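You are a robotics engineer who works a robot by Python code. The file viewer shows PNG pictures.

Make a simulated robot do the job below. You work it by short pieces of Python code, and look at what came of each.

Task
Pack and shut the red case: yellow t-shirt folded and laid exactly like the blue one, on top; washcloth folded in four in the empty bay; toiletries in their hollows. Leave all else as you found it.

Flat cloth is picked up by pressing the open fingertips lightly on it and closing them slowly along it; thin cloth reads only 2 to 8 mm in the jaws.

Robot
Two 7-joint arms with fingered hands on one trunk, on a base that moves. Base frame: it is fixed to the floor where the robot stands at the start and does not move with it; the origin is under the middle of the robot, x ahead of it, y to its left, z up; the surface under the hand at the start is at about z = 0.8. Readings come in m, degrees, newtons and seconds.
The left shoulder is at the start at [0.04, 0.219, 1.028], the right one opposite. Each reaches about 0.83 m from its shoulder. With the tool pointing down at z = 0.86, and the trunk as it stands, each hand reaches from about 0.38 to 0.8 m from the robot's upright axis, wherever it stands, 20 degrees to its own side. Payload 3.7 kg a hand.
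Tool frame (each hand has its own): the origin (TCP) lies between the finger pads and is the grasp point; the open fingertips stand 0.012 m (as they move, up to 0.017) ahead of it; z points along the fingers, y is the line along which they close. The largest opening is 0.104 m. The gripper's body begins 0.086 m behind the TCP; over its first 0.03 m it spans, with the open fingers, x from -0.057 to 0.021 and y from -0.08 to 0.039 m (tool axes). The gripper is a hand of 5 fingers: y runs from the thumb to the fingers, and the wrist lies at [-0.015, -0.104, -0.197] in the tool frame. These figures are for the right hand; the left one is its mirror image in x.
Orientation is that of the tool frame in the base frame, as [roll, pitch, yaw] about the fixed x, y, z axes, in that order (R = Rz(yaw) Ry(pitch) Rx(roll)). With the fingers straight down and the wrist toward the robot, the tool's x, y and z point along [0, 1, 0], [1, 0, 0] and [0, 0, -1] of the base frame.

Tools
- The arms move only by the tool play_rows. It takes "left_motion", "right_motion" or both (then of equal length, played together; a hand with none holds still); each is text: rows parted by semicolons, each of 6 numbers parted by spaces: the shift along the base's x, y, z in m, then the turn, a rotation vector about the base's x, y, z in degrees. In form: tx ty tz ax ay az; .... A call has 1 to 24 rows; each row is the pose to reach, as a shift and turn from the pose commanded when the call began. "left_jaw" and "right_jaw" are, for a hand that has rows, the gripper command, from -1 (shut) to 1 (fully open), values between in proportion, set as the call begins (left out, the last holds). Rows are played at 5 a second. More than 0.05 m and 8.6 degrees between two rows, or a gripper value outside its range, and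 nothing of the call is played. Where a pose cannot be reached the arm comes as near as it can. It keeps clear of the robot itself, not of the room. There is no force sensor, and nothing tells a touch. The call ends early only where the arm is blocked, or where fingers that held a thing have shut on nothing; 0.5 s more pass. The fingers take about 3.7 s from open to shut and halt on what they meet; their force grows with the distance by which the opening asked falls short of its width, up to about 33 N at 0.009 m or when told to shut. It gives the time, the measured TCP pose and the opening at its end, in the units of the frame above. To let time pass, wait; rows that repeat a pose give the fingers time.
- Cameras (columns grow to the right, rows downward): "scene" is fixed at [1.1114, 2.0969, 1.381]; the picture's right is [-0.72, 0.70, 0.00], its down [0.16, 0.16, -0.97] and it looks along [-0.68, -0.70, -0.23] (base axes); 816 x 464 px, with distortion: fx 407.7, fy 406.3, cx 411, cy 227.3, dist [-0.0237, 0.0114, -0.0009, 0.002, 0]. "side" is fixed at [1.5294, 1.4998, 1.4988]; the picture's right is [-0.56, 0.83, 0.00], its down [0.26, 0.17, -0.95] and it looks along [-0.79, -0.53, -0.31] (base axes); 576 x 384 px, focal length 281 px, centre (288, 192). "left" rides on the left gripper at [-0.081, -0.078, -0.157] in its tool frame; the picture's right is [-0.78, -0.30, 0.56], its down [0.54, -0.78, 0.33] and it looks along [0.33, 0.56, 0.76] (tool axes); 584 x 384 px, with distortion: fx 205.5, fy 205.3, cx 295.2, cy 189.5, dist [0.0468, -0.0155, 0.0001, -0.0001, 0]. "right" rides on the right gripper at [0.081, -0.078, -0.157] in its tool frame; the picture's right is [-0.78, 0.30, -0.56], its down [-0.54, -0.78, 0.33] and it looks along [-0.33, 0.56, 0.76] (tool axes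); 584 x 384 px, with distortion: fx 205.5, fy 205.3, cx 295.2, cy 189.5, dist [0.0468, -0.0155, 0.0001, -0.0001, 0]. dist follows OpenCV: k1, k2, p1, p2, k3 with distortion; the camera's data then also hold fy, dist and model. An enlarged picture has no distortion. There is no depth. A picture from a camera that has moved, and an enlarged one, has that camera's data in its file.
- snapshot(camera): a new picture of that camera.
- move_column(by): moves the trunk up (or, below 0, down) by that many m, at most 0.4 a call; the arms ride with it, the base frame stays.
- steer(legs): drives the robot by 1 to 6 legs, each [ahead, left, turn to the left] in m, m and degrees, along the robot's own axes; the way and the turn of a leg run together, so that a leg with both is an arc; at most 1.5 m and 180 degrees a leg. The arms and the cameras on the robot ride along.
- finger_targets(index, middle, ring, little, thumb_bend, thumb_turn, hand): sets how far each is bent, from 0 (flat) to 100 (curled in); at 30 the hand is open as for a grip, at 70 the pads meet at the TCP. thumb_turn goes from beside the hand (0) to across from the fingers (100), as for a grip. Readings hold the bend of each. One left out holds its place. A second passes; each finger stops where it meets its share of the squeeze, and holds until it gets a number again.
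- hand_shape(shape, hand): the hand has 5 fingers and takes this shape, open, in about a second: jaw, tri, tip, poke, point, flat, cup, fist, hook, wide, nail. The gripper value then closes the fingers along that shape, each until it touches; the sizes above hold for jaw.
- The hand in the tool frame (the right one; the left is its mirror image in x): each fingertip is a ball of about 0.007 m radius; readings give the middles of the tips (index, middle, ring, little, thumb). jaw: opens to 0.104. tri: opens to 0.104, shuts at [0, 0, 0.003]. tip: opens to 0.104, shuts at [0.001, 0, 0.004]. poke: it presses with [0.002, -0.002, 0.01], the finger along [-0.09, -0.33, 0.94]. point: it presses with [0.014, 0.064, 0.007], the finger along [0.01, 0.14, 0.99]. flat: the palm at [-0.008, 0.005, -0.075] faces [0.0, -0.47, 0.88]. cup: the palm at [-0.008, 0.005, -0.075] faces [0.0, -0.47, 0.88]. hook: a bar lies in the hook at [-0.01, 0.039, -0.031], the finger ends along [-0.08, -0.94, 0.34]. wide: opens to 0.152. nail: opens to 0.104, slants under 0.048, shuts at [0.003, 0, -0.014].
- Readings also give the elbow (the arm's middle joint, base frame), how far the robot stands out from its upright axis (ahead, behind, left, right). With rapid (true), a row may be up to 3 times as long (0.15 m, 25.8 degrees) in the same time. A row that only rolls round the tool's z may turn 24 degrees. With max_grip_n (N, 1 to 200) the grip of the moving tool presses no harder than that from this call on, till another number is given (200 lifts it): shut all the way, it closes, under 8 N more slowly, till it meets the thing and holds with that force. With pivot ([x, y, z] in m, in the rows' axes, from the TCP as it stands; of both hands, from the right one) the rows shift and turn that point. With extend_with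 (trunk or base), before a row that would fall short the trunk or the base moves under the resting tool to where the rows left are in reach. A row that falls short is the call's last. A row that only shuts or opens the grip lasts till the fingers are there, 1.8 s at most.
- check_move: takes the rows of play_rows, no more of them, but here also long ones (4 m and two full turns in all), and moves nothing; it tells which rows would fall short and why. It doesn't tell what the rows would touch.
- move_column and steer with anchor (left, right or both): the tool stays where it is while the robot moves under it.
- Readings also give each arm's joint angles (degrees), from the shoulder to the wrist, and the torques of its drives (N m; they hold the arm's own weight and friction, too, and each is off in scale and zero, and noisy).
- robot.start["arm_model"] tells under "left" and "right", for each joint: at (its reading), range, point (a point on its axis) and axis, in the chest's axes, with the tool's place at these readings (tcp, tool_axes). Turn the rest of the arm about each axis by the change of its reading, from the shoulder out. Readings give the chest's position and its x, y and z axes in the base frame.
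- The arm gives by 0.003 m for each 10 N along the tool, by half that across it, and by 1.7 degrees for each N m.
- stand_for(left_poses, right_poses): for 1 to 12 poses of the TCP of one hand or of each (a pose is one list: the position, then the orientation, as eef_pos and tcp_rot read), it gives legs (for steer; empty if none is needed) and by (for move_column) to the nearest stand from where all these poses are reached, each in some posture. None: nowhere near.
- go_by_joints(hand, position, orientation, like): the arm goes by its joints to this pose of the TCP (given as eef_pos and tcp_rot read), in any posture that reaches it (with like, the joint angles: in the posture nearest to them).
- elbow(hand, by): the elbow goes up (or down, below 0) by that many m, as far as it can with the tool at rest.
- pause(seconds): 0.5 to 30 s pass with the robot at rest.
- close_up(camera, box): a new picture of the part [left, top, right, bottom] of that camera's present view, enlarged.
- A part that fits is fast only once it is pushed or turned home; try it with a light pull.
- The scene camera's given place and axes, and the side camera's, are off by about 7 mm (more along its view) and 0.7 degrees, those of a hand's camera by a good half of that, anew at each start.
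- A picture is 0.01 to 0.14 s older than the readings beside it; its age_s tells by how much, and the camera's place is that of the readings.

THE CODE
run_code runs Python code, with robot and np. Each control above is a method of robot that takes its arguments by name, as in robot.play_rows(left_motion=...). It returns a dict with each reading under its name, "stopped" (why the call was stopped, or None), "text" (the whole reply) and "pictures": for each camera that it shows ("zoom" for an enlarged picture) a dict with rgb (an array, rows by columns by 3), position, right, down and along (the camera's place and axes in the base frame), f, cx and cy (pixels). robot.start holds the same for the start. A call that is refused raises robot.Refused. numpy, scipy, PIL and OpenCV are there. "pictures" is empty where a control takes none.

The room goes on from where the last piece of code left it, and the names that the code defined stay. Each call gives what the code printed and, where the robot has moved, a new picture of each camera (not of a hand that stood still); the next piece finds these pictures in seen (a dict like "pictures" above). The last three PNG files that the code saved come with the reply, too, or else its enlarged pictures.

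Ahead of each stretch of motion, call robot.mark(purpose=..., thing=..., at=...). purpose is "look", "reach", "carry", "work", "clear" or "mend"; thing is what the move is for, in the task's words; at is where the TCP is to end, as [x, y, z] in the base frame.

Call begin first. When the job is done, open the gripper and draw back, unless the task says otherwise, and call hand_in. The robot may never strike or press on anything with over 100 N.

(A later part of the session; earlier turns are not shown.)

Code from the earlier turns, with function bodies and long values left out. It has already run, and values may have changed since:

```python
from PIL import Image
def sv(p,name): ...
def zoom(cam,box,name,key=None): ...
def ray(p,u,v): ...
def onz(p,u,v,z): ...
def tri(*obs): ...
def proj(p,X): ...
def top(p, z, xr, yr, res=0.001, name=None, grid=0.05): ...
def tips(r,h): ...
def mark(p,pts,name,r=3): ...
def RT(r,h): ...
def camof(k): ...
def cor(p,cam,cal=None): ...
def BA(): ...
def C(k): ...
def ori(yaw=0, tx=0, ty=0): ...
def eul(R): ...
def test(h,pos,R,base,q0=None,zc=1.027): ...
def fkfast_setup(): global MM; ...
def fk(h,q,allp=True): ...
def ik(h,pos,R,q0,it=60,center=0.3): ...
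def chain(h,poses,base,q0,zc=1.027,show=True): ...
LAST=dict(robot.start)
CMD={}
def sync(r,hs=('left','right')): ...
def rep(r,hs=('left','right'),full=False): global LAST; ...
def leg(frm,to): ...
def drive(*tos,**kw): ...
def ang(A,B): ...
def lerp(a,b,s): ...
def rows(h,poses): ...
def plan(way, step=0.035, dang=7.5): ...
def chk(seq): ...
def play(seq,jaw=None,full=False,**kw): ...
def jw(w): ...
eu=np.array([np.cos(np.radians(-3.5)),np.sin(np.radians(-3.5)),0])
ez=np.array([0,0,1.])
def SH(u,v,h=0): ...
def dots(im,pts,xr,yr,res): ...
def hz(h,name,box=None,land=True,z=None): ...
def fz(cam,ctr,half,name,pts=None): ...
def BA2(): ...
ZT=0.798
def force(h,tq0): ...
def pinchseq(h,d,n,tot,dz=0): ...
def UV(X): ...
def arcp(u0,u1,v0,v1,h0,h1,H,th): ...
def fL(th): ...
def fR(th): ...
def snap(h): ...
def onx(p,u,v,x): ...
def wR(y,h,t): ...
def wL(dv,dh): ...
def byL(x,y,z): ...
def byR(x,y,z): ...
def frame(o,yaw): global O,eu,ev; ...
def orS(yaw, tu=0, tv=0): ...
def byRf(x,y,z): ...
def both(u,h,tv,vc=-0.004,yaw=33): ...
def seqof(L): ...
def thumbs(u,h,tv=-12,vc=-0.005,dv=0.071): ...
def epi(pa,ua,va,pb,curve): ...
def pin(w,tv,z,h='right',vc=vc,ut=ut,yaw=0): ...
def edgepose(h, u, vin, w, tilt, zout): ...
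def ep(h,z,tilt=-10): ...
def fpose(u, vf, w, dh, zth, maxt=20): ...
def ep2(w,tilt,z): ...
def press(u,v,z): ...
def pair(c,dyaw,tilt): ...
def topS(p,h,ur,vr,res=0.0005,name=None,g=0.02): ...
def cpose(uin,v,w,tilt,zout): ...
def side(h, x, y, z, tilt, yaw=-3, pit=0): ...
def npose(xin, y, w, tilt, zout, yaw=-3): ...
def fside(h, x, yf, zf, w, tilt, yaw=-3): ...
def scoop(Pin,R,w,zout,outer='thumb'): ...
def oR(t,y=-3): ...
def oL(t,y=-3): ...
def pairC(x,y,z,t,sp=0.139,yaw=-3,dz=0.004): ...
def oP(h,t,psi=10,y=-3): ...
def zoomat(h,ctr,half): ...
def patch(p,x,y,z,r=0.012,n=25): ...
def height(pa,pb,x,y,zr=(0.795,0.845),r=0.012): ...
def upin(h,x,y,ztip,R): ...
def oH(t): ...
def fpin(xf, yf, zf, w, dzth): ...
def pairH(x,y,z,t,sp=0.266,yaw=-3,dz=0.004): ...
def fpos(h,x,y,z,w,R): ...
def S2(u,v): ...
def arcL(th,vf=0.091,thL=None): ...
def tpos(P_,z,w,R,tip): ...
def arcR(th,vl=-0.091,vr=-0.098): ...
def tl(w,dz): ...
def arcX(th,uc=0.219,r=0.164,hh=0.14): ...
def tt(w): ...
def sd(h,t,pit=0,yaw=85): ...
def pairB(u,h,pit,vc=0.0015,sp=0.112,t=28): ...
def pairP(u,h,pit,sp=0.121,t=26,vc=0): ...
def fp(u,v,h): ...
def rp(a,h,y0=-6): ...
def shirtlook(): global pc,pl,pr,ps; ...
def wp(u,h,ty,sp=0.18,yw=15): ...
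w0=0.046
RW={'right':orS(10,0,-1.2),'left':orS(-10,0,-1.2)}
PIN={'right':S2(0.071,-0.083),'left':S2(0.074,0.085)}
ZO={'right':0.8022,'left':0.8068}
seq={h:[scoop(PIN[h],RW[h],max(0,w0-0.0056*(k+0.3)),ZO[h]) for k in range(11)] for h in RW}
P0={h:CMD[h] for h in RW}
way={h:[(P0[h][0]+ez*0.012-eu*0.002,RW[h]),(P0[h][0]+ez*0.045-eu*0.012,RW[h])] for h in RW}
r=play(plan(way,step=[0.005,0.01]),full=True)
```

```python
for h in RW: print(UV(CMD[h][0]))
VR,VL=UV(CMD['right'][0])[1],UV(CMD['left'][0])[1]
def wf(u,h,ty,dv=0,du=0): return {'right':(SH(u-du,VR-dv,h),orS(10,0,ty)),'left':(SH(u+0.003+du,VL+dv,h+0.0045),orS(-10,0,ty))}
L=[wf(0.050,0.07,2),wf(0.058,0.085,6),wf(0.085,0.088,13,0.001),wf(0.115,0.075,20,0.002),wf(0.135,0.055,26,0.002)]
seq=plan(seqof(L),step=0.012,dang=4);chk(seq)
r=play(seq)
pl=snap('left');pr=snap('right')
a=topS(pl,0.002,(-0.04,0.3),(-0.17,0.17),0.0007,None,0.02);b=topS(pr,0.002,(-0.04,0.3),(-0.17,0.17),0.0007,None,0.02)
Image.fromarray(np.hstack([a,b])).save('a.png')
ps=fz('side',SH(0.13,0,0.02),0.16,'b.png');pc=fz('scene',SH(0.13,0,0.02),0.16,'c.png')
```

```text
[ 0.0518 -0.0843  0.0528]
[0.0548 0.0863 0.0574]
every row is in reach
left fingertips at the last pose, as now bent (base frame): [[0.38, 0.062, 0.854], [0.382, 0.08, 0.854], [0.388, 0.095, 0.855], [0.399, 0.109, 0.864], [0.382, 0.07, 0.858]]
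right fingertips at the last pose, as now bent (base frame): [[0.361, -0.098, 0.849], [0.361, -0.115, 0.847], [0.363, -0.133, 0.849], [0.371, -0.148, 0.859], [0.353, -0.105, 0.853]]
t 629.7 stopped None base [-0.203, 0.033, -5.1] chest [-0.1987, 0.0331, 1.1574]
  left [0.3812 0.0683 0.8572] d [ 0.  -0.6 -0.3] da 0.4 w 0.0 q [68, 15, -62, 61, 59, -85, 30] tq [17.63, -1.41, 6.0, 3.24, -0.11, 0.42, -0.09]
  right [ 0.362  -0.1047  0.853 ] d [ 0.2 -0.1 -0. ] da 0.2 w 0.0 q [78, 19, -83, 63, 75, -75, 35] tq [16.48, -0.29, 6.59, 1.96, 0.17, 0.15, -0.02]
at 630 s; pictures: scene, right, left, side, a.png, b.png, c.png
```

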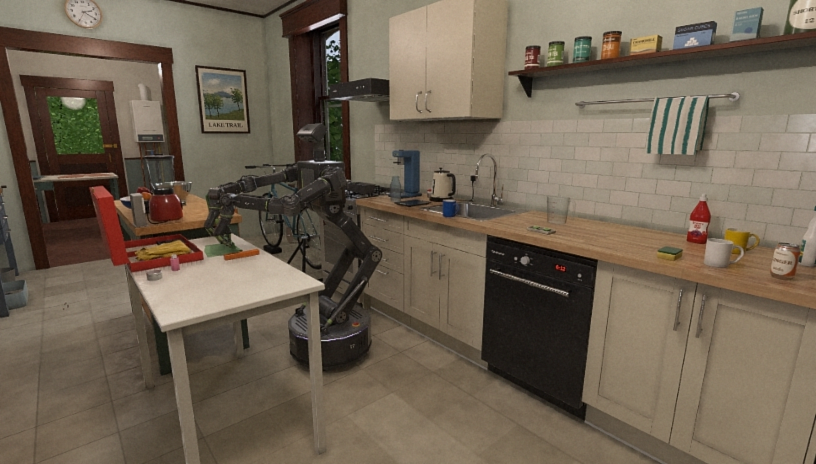

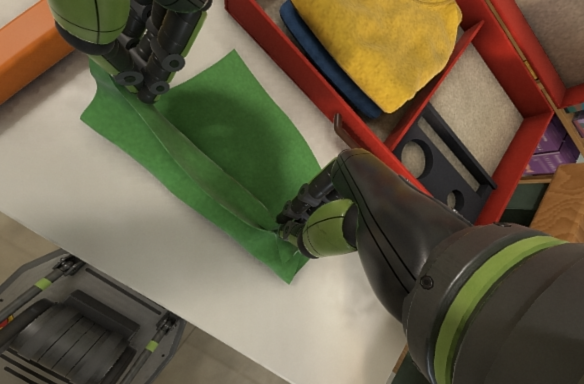

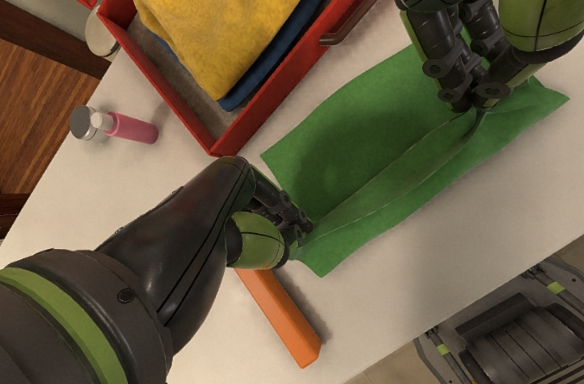

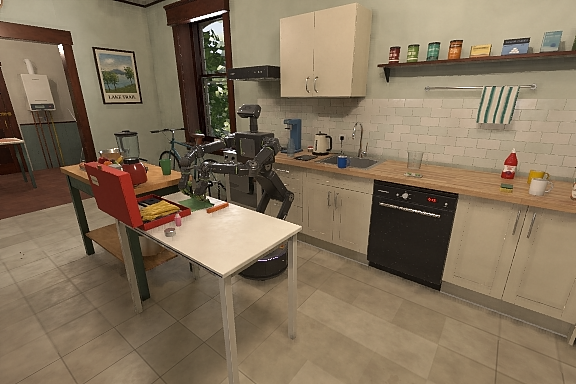

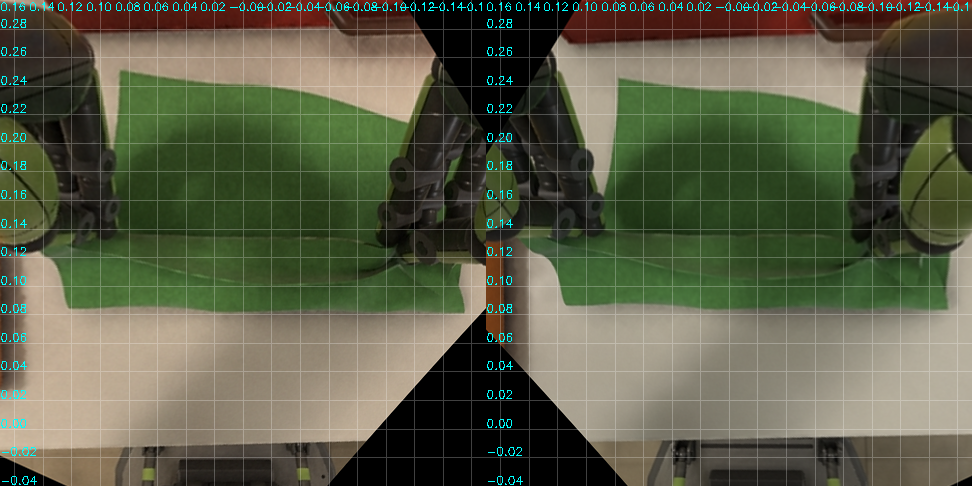

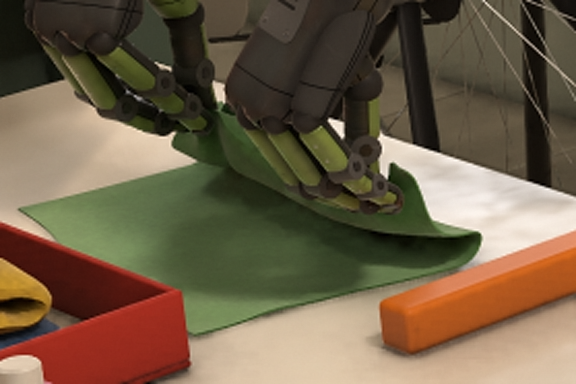

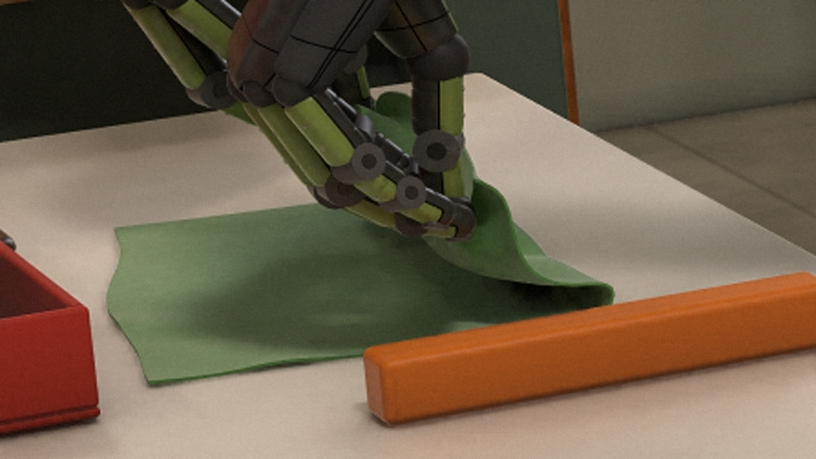

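```python
for nm,o in [('FL',[(ps,190,335),(pc,147,384)]),('FR',[(ps,18,209),(pc,115,228)]),('crL',[(ps,481,240),(pc,612,292)]),('topL',[(ps,392,163),(pc,478,180)])]:
    X,e=tri(*o);print(nm,UV(X).round(3),e)
print('FL l',UV(onz(pl,261,155,0.8)),'FL r',UV(onz(pr,233,49,0.8)))
print('crL',UV(tri((pl,321,277),(pr,80,118))[0]),'crR',UV(tri((pl,569,99),(pr,289,284))[0]))
a=hz('left','a.png',land=False,box=[400,20,584,160]);b=hz('right','b.png',land=False,box=[50,20,230,150])
c=hz('left','c1.png',land=False,box=[250,180,370,290]);d=hz('right','c2.png',land=False,box=[220,180,340,295])
Image.fromarray(np.hstack([c['rgb'],d['rgb']])).save('c.png')
Image.open('a.png').save('a.png');Image.open('b.png').save('b.png')
```

```text
FL [ 0.248  0.077 -0.001] [0.0002, 0.0002]
FR [ 0.204 -0.164 -0.001] [0.0004, 0.0004]
crL [0.089 0.112 0.014] [0.001, 0.001]
topL [0.128 0.094 0.063] [0.001, 0.001]
FL l [0.2492 0.0841 0.002 ] FL r [0.2443 0.0776 0.002 ]
crL [ 0.0794  0.139  -0.0407] crR [ 0.0841 -0.1486  0.0101]
at 630 s; pictures: c.png, a.png, b.png
```

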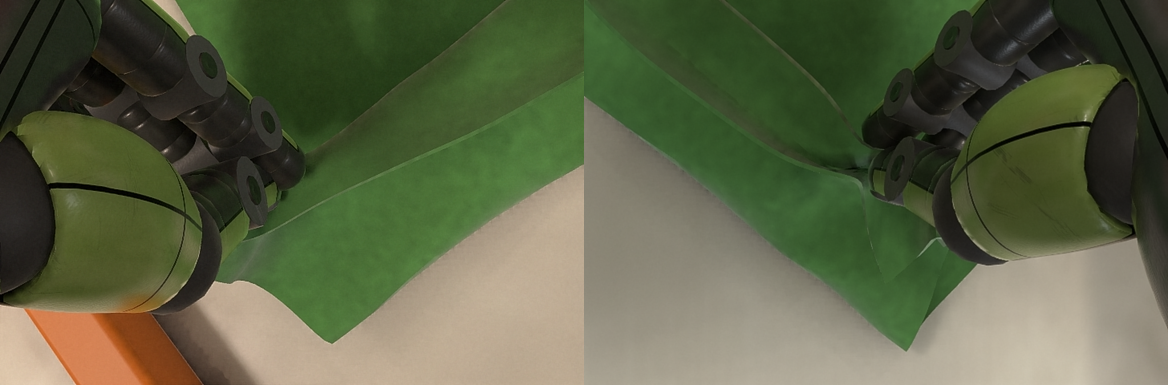

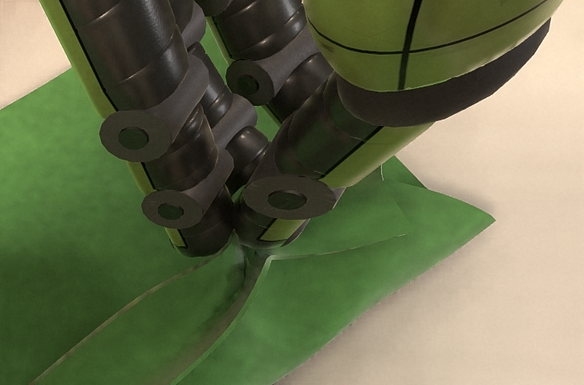

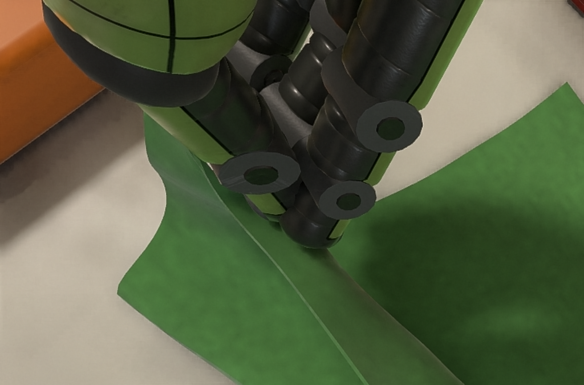

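```python
def wf2(l,r_,tl,tr,yl=-16,yr=4): return {'left':(SH(l[0],l[1],l[2]+0.0045),orS(yl,0,tl)),'right':(SH(*r_),orS(yr,0,tr))}
L=[wf2((0.165,0.081,0.062),(0.143,-0.097,0.052),20,26,-13,7),wf2((0.205,0.072,0.042),(0.156,-0.111,0.036),12,28)]
seq=plan(seqof(L),step=0.009,dang=4);chk(seq)
r=play(seq)
def clothlook(c=(0.15,-0.02,0.02),half=0.16,ur=(0.0,0.3),vr=(-0.2,0.16),hh=0.004):
    global pl,pr,ps,pc
    pl=snap('left');pr=snap('right')
    a=topS(pl,hh,ur,vr,0.0007,None,0.05);b=topS(pr,hh,ur,vr,0.0007,None,0.05)
    Image.fromarray(np.hstack([a,b])).save('a.png')
    ps=fz('side',SH(*c),half,'b.png');pc=fz('scene',SH(*c),half,'c.png')
clothlook()
```

```text
every row is in reach
left fingertips at the last pose, as now bent (base frame): [[0.445, 0.039, 0.841], [0.449, 0.057, 0.84], [0.456, 0.071, 0.842], [0.466, 0.085, 0.854], [0.448, 0.047, 0.844]]
right fingertips at the last pose, as now bent (base frame): [[0.381, -0.124, 0.829], [0.379, -0.142, 0.828], [0.379, -0.159, 0.832], [0.386, -0.175, 0.842], [0.372, -0.131, 0.834]]
t 632.3 stopped None base [-0.203, 0.033, -5.1] chest [-0.1988, 0.0328, 1.1574]
  left [0.4458 0.0427 0.8438] d [-0.6 -3.7 -0.7] da 0.4 w 0.0 q [68, 11, -62, 51, 54, -68, 19] tq [18.9, 1.94, 5.57, 2.52, -1.15, 0.33, -0.22]
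  right [ 0.3811 -0.1292  0.8344] d [0.7 2.  0.4] da 0.3 w 0.0 q [77, 16, -83, 51, 75, -76, 32] tq [17.25, 2.15, 5.19, 0.48, -0.48, -0.8, -0.25]
at 632 s; pictures: scene, right, left, side, a.png, b.png, c.png
```

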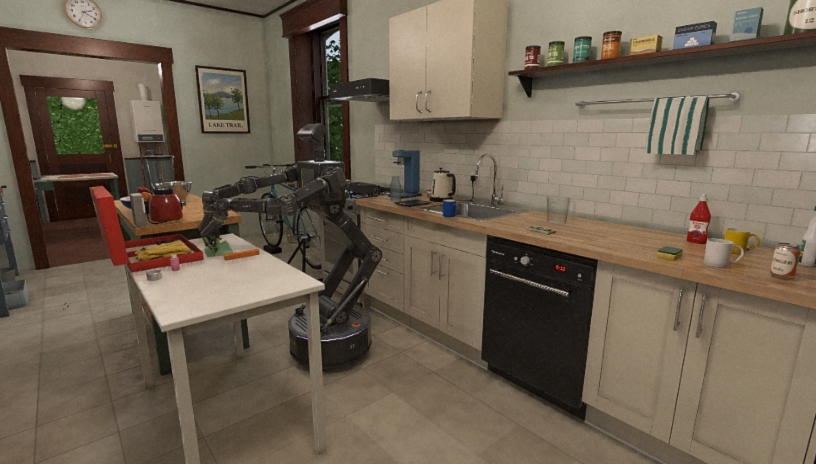

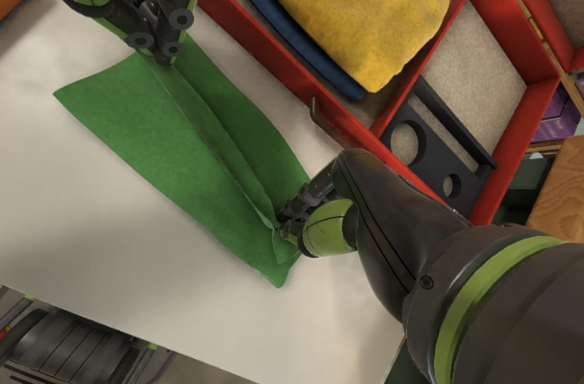

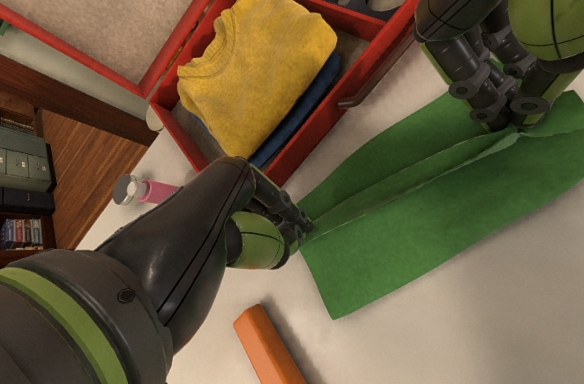

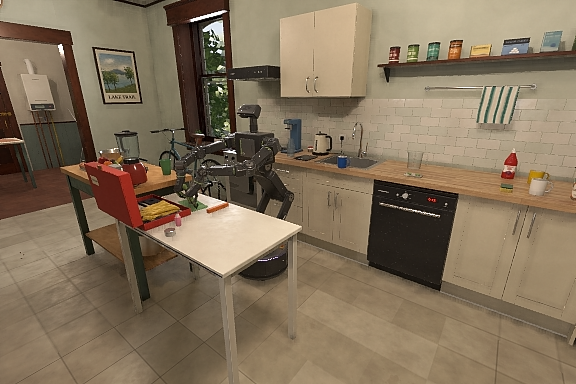

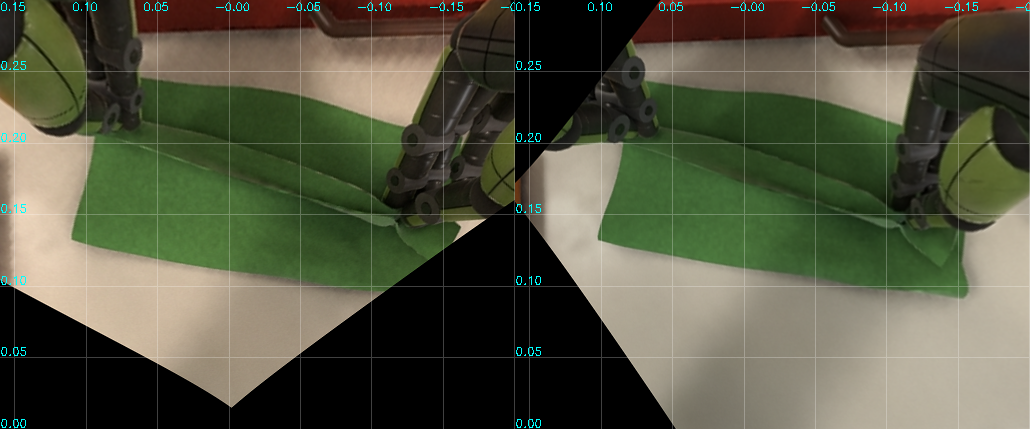

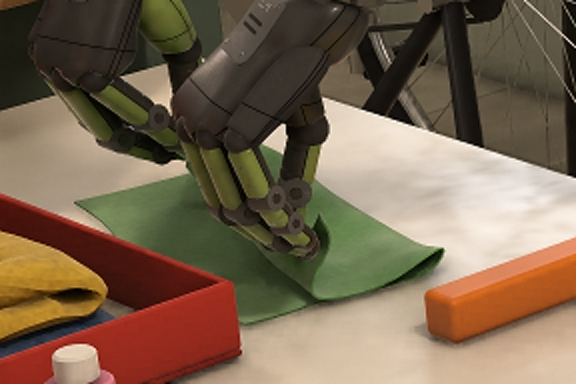

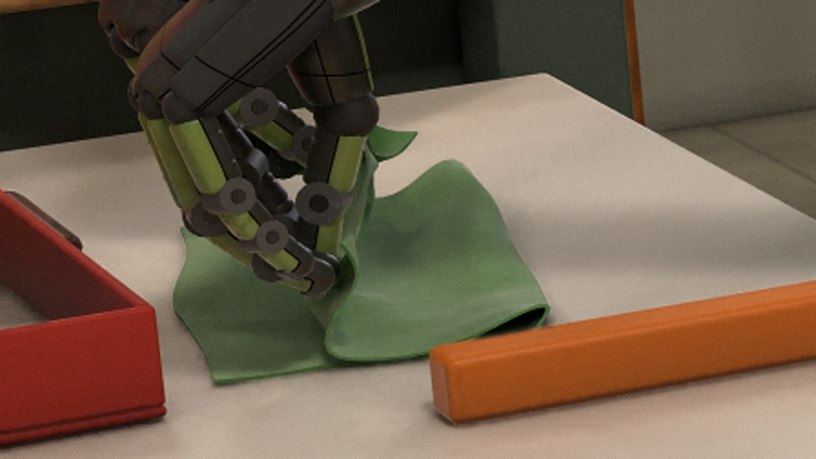

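```python
L=[wf2((0.218,0.066,0.034),(0.160,-0.107,0.028),7,27),wf2((0.230,0.063,0.019),(0.166,-0.106,0.019),1,26)]
seq=plan(seqof(L),step=0.007,dang=3)
r=play(seq)
clothlook()
```

```text
t 634.0 stopped None base [-0.203, 0.033, -5.1] chest [-0.199, 0.0329, 1.1579]
  left [0.4705 0.0342 0.8222] d [ 0.1 -0.9  0.7] da 0.3 w 0.0 q [66, 12, -66, 53, 46, -56, 25] tq [17.49, 0.02, 5.86, 3.01, -0.71, 0.6, -0.1]
  right [ 0.3915 -0.1265  0.8169] d [ 0.7  0.7 -0.1] da 0.2 w 0.0 q [76, 14, -83, 47, 73, -72, 32] tq [17.48, 0.49, 5.34, 0.63, 0.02, -0.18, -0.2]
at 634 s; pictures: scene, right, left, side, a.png, b.png, c.png
```

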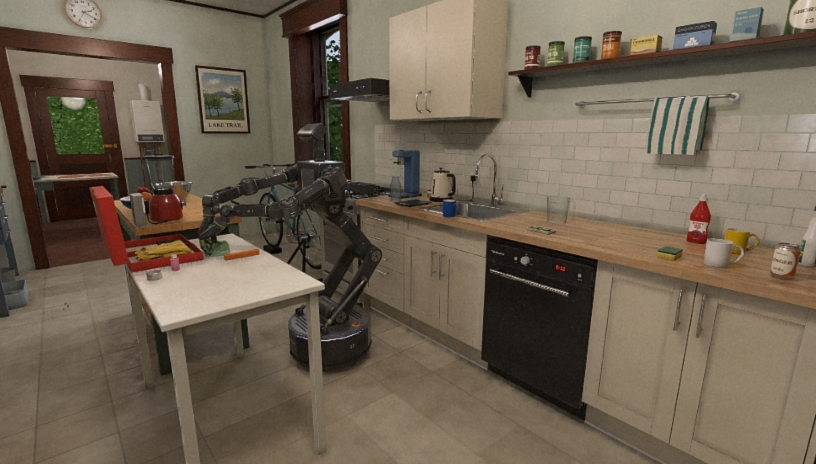

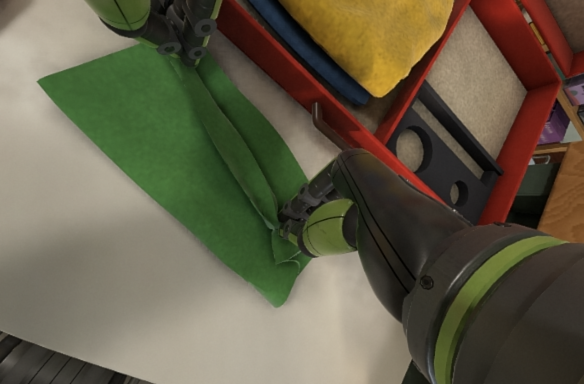

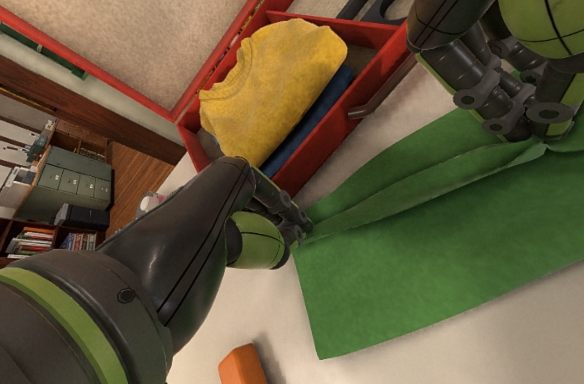

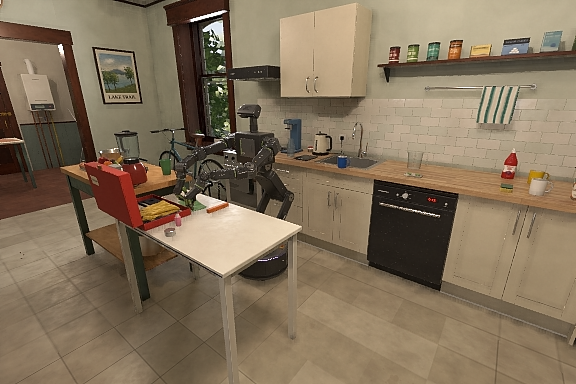

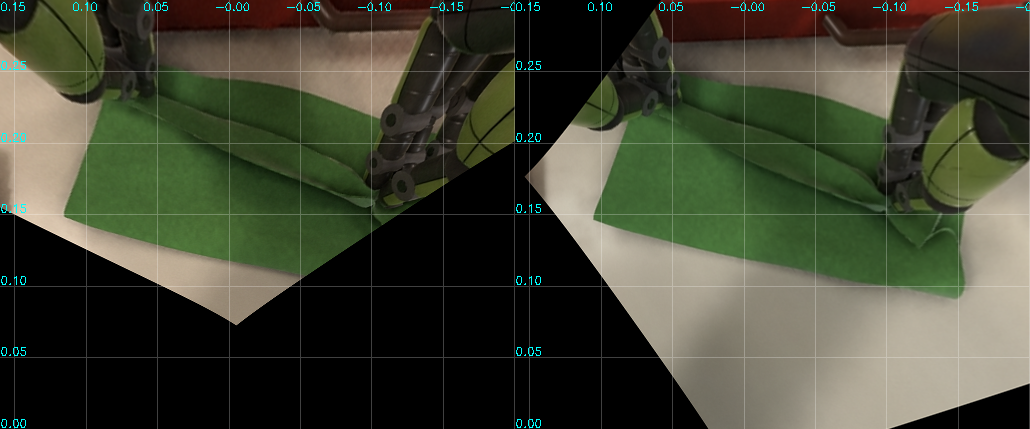

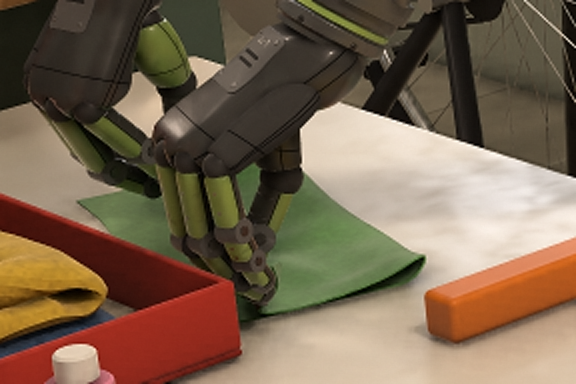

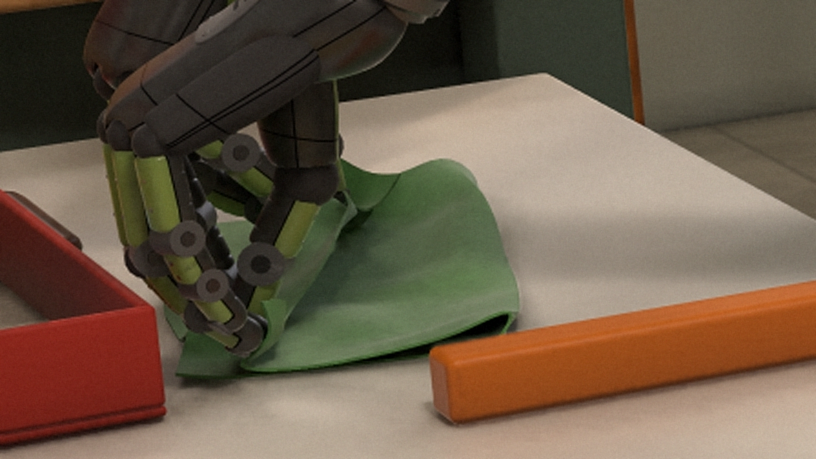

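```python
Rl,Rr=CMD['left'][1],CMD['right'][1]
tl=tips(LAST,'left');tr=tips(LAST,'right')
Pl=CMD['left'][0]+Rl@np.array([0,0.00725,0.0035]);Pr=CMD['right'][0]+Rr@np.array([0,-0.00725,0.0035])
seq={'left':[],'right':[]}
for k in range(6):
    w=min(0.026,0.0056*(k+0.5))
    seq['left'].append(tpos(Pl[:2]+eu[:2]*0.003*(k+1)/6,Pl[2]+0.002*(k+1),min(w,0.02),Rl,'fingers'))
    seq['right'].append(tpos(Pr[:2],Pr[2]+0.011*w/0.026,w,Rr,'thumb'))
r=play(seq,jaw={'left':jw(0.02),'right':jw(0.026)})
if r['stopped']: sync(LAST)
for h in RW: print(h,[UV(t).round(3) for t in tips(LAST,h)])
way={'left':[(CMD['left'][0]+ez*0.045-eu*0.003,Rl)],'right':[(CMD['right'][0]+ez*0.04+eu*0.012,Rr)]}
r=play(plan(way,step=0.012))
if r['stopped']: sync(LAST)
clothlook()
```

```text
t 636.1 stopped None base [-0.203, 0.033, -5.1] chest [-0.1988, 0.0331, 1.1578]
  left [0.4652 0.0385 0.8336] d [ 1.1  0.1 -0.1] da 0.2 w 0.0197 q [66, 14, -66, 58, 46, -58, 26] tq [17.6, -2.33, 6.07, 3.75, -0.24, 0.75, -0.02]
  right [ 0.4027 -0.1273  0.8216] d [ 0.2  0.  -0.7] da 0.2 w 0.0267 q [76, 11, -82, 42, 74, -72, 28] tq [18.63, -0.28, 5.47, 1.36, 0.25, 0.09, -0.12]
right [array([ 0.194, -0.097,  0.011]), array([ 0.195, -0.114,  0.012]), array([ 0.198, -0.131,  0.013]), array([ 0.205, -0.146,  0.023]), array([ 0.157, -0.107,  0.03 ])]
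left [array([0.239, 0.055, 0.031]), array([0.245, 0.072, 0.031]), array([0.25 , 0.088, 0.035]), array([0.257, 0.1  , 0.048]), array([0.207, 0.071, 0.033])]
t 637.3 stopped None base [-0.203, 0.033, -5.1] chest [-0.1989, 0.0333, 1.1578]
  left [0.4618 0.039  0.8788] d [0.7 0.3 0.1] da 0.3 w 0.0197 q [69, 15, -64, 62, 47, -64, 27] tq [18.0, -2.38, 6.55, 3.32, -0.18, 0.7, -0.09]
  right [ 0.4141 -0.128   0.8622] d [-0.3  0.5 -0.1] da 0.2 w 0.0267 q [80, 10, -81, 38, 75, -76, 26] tq [19.02, -0.31, 4.86, 1.96, 0.19, 0.15, -0.1]
at 637 s; pictures: scene, right, left, side, a.png, b.png, c.png
```

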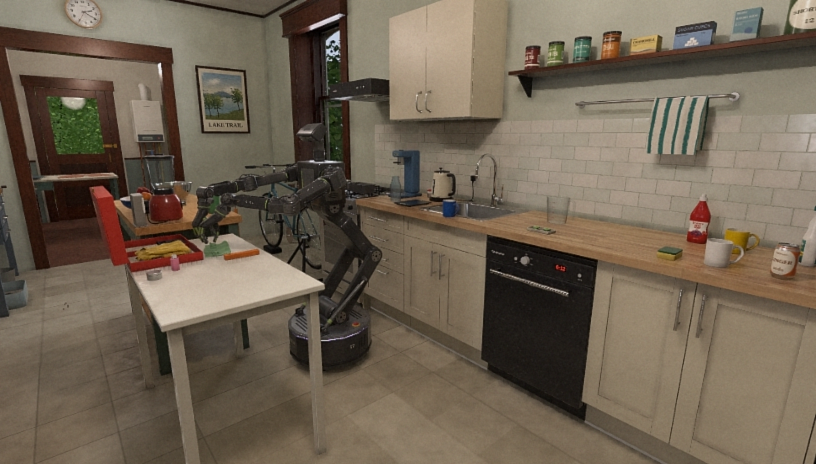

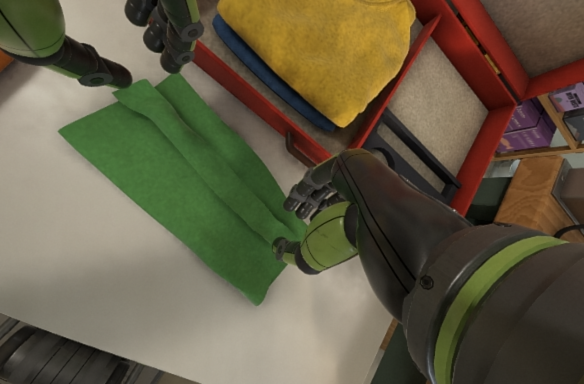

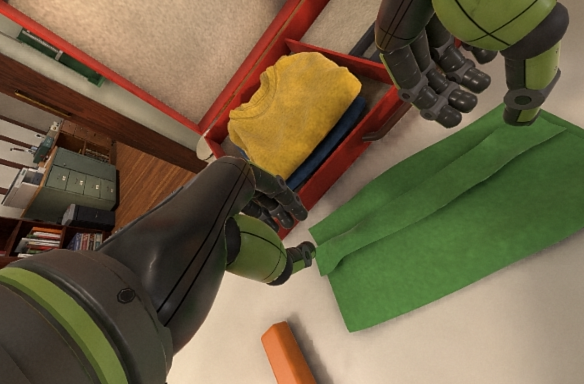

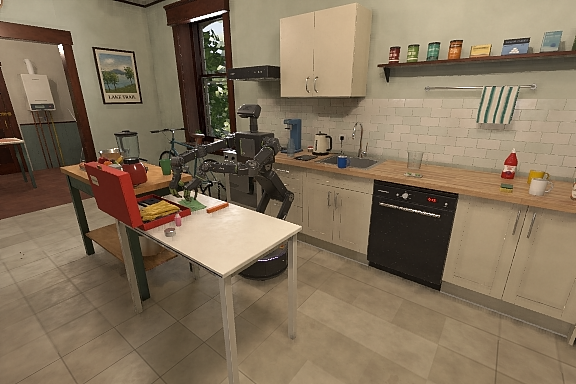

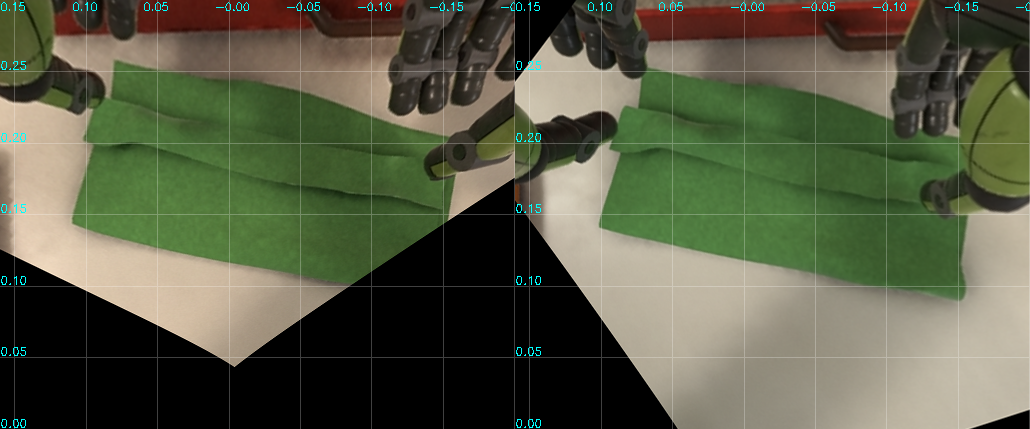

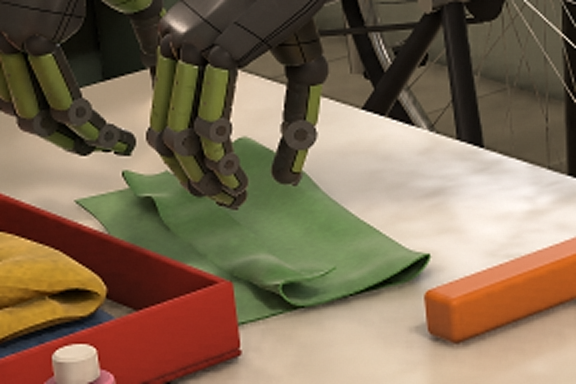

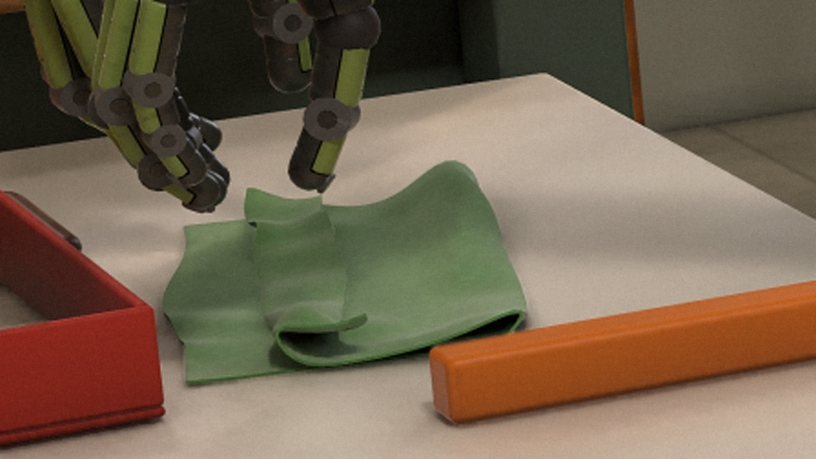

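```python
w0=0.04
Rs=orS(78,24,0)
def th(u,v,h,R=None,w=None): return tpos(S2(u,v),ZT+h,w0 if w is None else w,Rs if R is None else R,'thumb')
Ls=[th(0.15,-0.045,0.06),th(0.15,-0.045,0.016),th(0.228,-0.056,0.016),(SH(0.155,-0.13,0.01),orS(80,0,0)),(SH(0.155,-0.14,0.10),orS(80,0,0)),(SH(0.18,0.0,0.02),orS(80,-26,0)),(SH(0.16,-0.03,0.01),orS(-10,0,0))]
for b in [(-0.203,0.033,-5.1),(-0.10,0.03,-5),(-0.08,0.03,-5)]:
    print(b);chain('right',Ls,b,np.array(LAST['right_joint angles']),1.157)
T,R=Ls[2];print([UV(T+R@np.array(t)).round(3) for t in [[0.006,0.027,0.003],[-0.011,0.027,0.004],[-0.028,0.028,0],[-0.043,0.029,-0.013]]])
for nm,o in [('stripL',[(ps,335,268),(pc,366,318)]),('foldL',[(ps,272,290),(pc,274,330)]),('foldR',[(ps,123,172),(pc,247,188)]),('crR',[(ps,242,138),(pc,448,160)])]:
    X,e=tri(*o);print(nm,UV(X).round(3),e)
for uvl,uvr in [((440,200),(195,172))]: print(UV(tri((pl,*uvl),(pr,*uvr))[0]))
```

```text
(-0.203, 0.033, -5.1)
  right [ 0.39 -0.04  0.87] err 0.000 0.0 marg 42 [ 62.  19. -57.  52. 112. -61. -67.] elb [ 0.08 -0.3   1.02]
  right [ 0.39 -0.04  0.83] err 0.000 0.0 marg 39 [ 59.  16. -56.  45. 112. -61. -74.] elb [ 0.08 -0.29  1.01]
  right [ 0.47 -0.06  0.83] err 0.045 0.3 marg 17 [ 66.   6. -52.  19. 113. -68. -86.] elb [ 0.11 -0.23  1.04]
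  right [ 0.38 -0.15  0.81] err 0.000 0.0 marg 47 [ 66.  24. -69.  50. 100. -66. -66.] elb [ 0.08 -0.33  1.04]
  right [ 0.38 -0.16  0.9 ] err 0.000 0.0 marg 43 [ 75.  29. -71.  58. 103. -71. -58.] elb [ 0.08 -0.35  1.09]
  right [ 0.41 -0.02  0.82] err 0.013 0.0 marg 0 [ 78. -19. -85.   2.  88. -70. -62.] elb [ 0.12 -0.09  1.1 ]
  right [ 0.39 -0.05  0.81] err 0.063 91.0 marg 0 [ 107.   -4. -147.   75.   87.  -35. -172.] elb [ 0.13 -0.18  1.23]
(-0.1, 0.03, -5)
  right [ 0.39 -0.04  0.87] err 0.000 0.0 marg 55 [ 54.  37. -63.  88. 108. -48. -50.] elb [ 0.13 -0.39  1.01]
  right [ 0.39 -0.04  0.83] err 0.000 0.0 marg 56 [ 49.  34. -61.  83. 107. -47. -56.] elb [ 0.12 -0.38  0.99]
  right [ 0.47 -0.06  0.83] err 0.000 0.0 marg 46 [ 55.  23. -57.  57. 112. -59. -69.] elb [ 0.16 -0.32  1.  ]
  right [ 0.38 -0.15  0.81] err 0.000 0.0 marg 56 [ 59.  43. -71.  87.  94. -58. -47.] elb [ 0.12 -0.41  1.03]
  right [ 0.38 -0.16  0.9 ] err 0.000 0.0 marg 49 [ 68.  47. -70.  93.  99. -65. -41.] elb [ 0.12 -0.43  1.08]
  right [ 0.41 -0.02  0.82] err 0.000 0.0 marg 33 [ 76.  10. -90.  69.  78. -71. -22.] elb [ 0.23 -0.25  1.08]
  right [ 0.39 -0.05  0.81] err 0.000 0.0 marg 30 [ 70.  21. -95. 100.  33. -84.  96.] elb [ 0.2  -0.31  1.05]
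(-0.08, 0.03, -5)
  right [ 0.39 -0.04  0.87] err 0.000 0.0 marg 50 [ 53.  40. -65.  93. 107. -45. -47.] elb [ 0.13 -0.4   1.01]
  right [ 0.39 -0.04  0.83] err 0.000 0.0 marg 55 [ 48.  38. -63.  89. 107. -45. -54.] elb [ 0.13 -0.39  0.99]
  right [ 0.47 -0.06  0.83] err 0.000 0.0 marg 50 [ 53.  27. -58.  65. 111. -56. -66.] elb [ 0.17 -0.34  0.99]
  right [ 0.38 -0.15  0.81] err 0.000 0.0 marg 51 [ 57.  46. -71.  92.  93. -57. -44.] elb [ 0.13 -0.42  1.04]
  right [ 0.38 -0.16  0.9 ] err 0.000 0.0 marg 46 [ 67.  50. -70.  98.  98. -64. -39.] elb [ 0.13 -0.44  1.08]
  right [ 0.41 -0.02  0.82] err 0.000 0.0 marg 35 [ 76.  12. -91.  75.  77. -71. -17.] elb [ 0.24 -0.27  1.08]
  right [ 0.39 -0.05  0.81] err 0.000 0.0 marg 28 [ 71.  22. -96. 104.  32. -86.  99.] elb [ 0.22 -0.32  1.06]
[array([ 0.233, -0.007,  0.039]), array([ 0.25 , -0.009,  0.036]), array([ 0.267, -0.013,  0.039]), array([ 0.282, -0.021,  0.05 ])]
stripL [0.195 0.089 0.018] [0.0003, 0.0003]
foldL [0.225 0.075 0.013] [0.0018, 0.0018]
foldR [ 0.182 -0.145  0.017] [0.0006, 0.0006]
crR [ 0.103 -0.144  0.017] [0.0006, 0.0006]
[ 0.1696 -0.0204  0.0899]
at 637 s; pictures: none, as the robot has not moved
```

```python
robot.mark(purpose='work',thing='washcloth',at=SH(0.228,-0.03,0.03).tolist())
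w0=0.046;Rs=orS(78,27,-12)
way={'left':[(SH(0.19,0.12,0.14),orS(-16,0,0)),(SH(0.07,0.21,0.20),orS(-20,0,0))],'right':[(SH(0.15,-0.10,0.11),orS(25,6,12)),th(0.04,-0.045,0.075)]}
seq=plan(way,step=0.03);chk(seq)
r=play(seq,jaw={'right':jw(w0),'left':jw(0.06)})
r=drive((-0.093,0.024,-5))
print([UV(t).round(3) for t in tips(LAST,'right')])
clothlook()
```

```text
every row is in reach
left fingertips at the last pose, as now bent (base frame): [[0.338, 0.184, 0.994], [0.345, 0.199, 0.994], [0.353, 0.214, 0.998], [0.361, 0.226, 1.01], [0.309, 0.204, 0.995]]
right fingertips at the last pose, as now bent (base frame): [[0.275, -0.01, 0.895], [0.291, -0.015, 0.897], [0.306, -0.019, 0.902], [0.318, -0.029, 0.916], [0.272, -0.048, 0.877]]
t 640.5 stopped None base [-0.203, 0.033, -5.1] chest [-0.2002, 0.0336, 1.1563]
  left [0.3258 0.1967 0.9974] d [ 0.8  0.2 -0.6] da 0.3 w 0.0583 q [67, 52, -52, 110, 64, -80, 30] tq [13.27, 1.68, 7.87, 1.94, -0.24, 0.63, -0.07]
  right [ 0.2755 -0.0297  0.8908] d [-0.6  0.5  0.3] da 0.3 w 0.0451 q [53, 42, -65, 99, 105, -36, -54] tq [13.02, 2.26, 7.27, 3.56, 0.72, 0.59, -0.05]
legs [[0.1104, 0.0007, 0.1]]
t 642.4 stopped None base [-0.0913, 0.0236, -5.0] chest [-0.0892, 0.0247, 1.1563]
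  left [0.4362 0.1879 0.9977] d [0. 0. 0.] da 0.0 w 0.0583 q [67, 52, -52, 110, 64, -80, 30] tq [12.79, 1.46, 7.9, 1.83, -0.32, 0.65, 0.01]
  right [ 0.3861 -0.0392  0.8909] d [0. 0. 0.] da 0.0 w 0.0451 q [53, 42, -65, 99, 105, -36, -54] tq [12.29, 2.7, 7.52, 3.48, 0.71, 0.7, 0.08]
[array([0.152, 0.01 , 0.104]), array([0.168, 0.007, 0.106]), array([0.183, 0.003, 0.11 ]), array([ 0.197, -0.004,  0.123]), array([ 0.15 , -0.045,  0.076])]
at 642 s; pictures: scene, right, left, side, a.png, b.png, c.png
```

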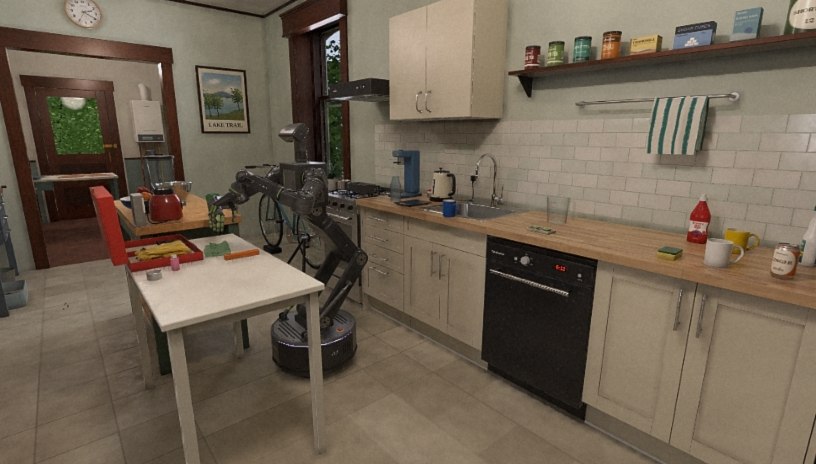

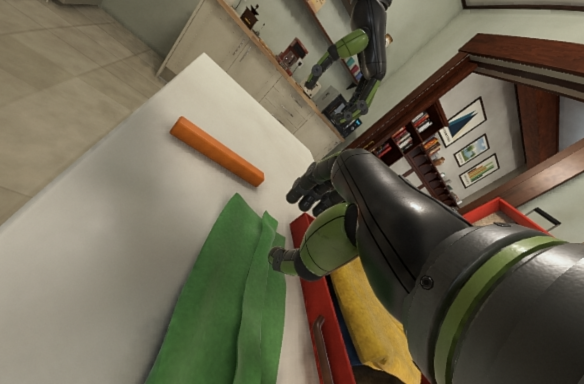

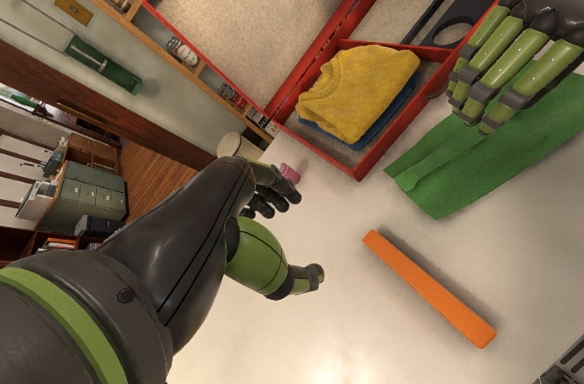

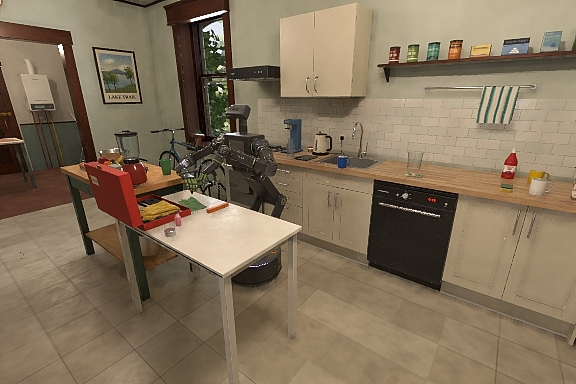

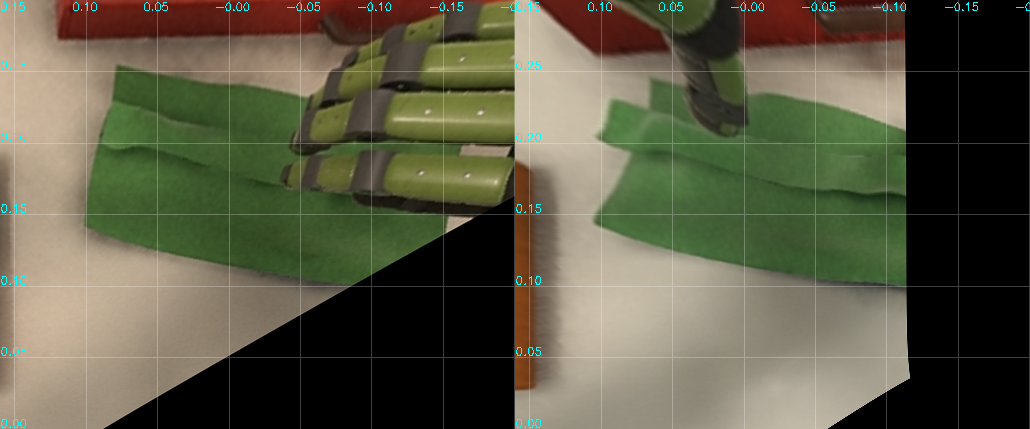

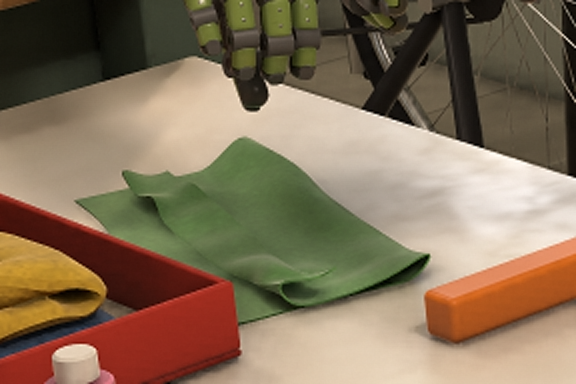

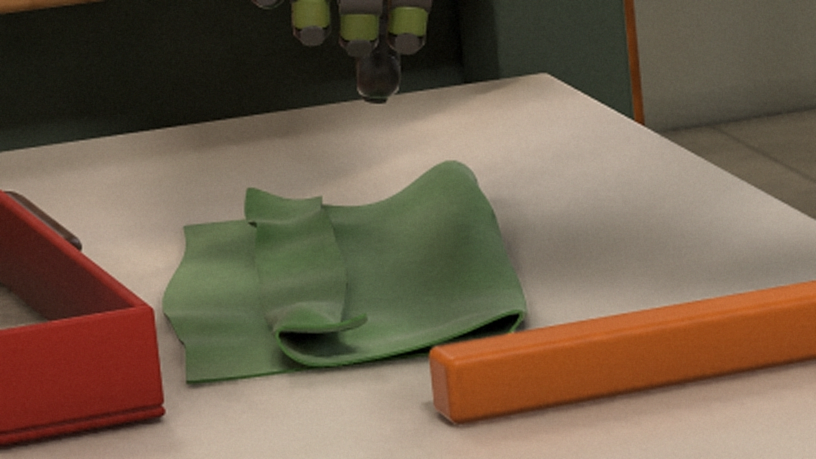

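```python
way={'right':[th(0.150,-0.040,0.022),th(0.155,-0.041,0.0135),th(0.222,-0.053,0.0135),th(0.232,-0.055,0.022)]}
r=play(plan(way,step=[0.02,0.005,0.008,0.008]))
clothlook()
```

```text
t 646.8 stopped None base [-0.0914, 0.0236, -5.0] chest [-0.0893, 0.0249, 1.156]
  right [ 0.4667 -0.0584  0.8368] d [ 0.4 -0.2 -0.7] da 0.2 w 0.0451 q [52, 29, -58, 70, 115, -48, -77] tq [15.25, 1.04, 7.45, 4.08, 1.16, 0.09, -0.12]
at 647 s; pictures: scene, right, side, a.png, b.png, c.png
```

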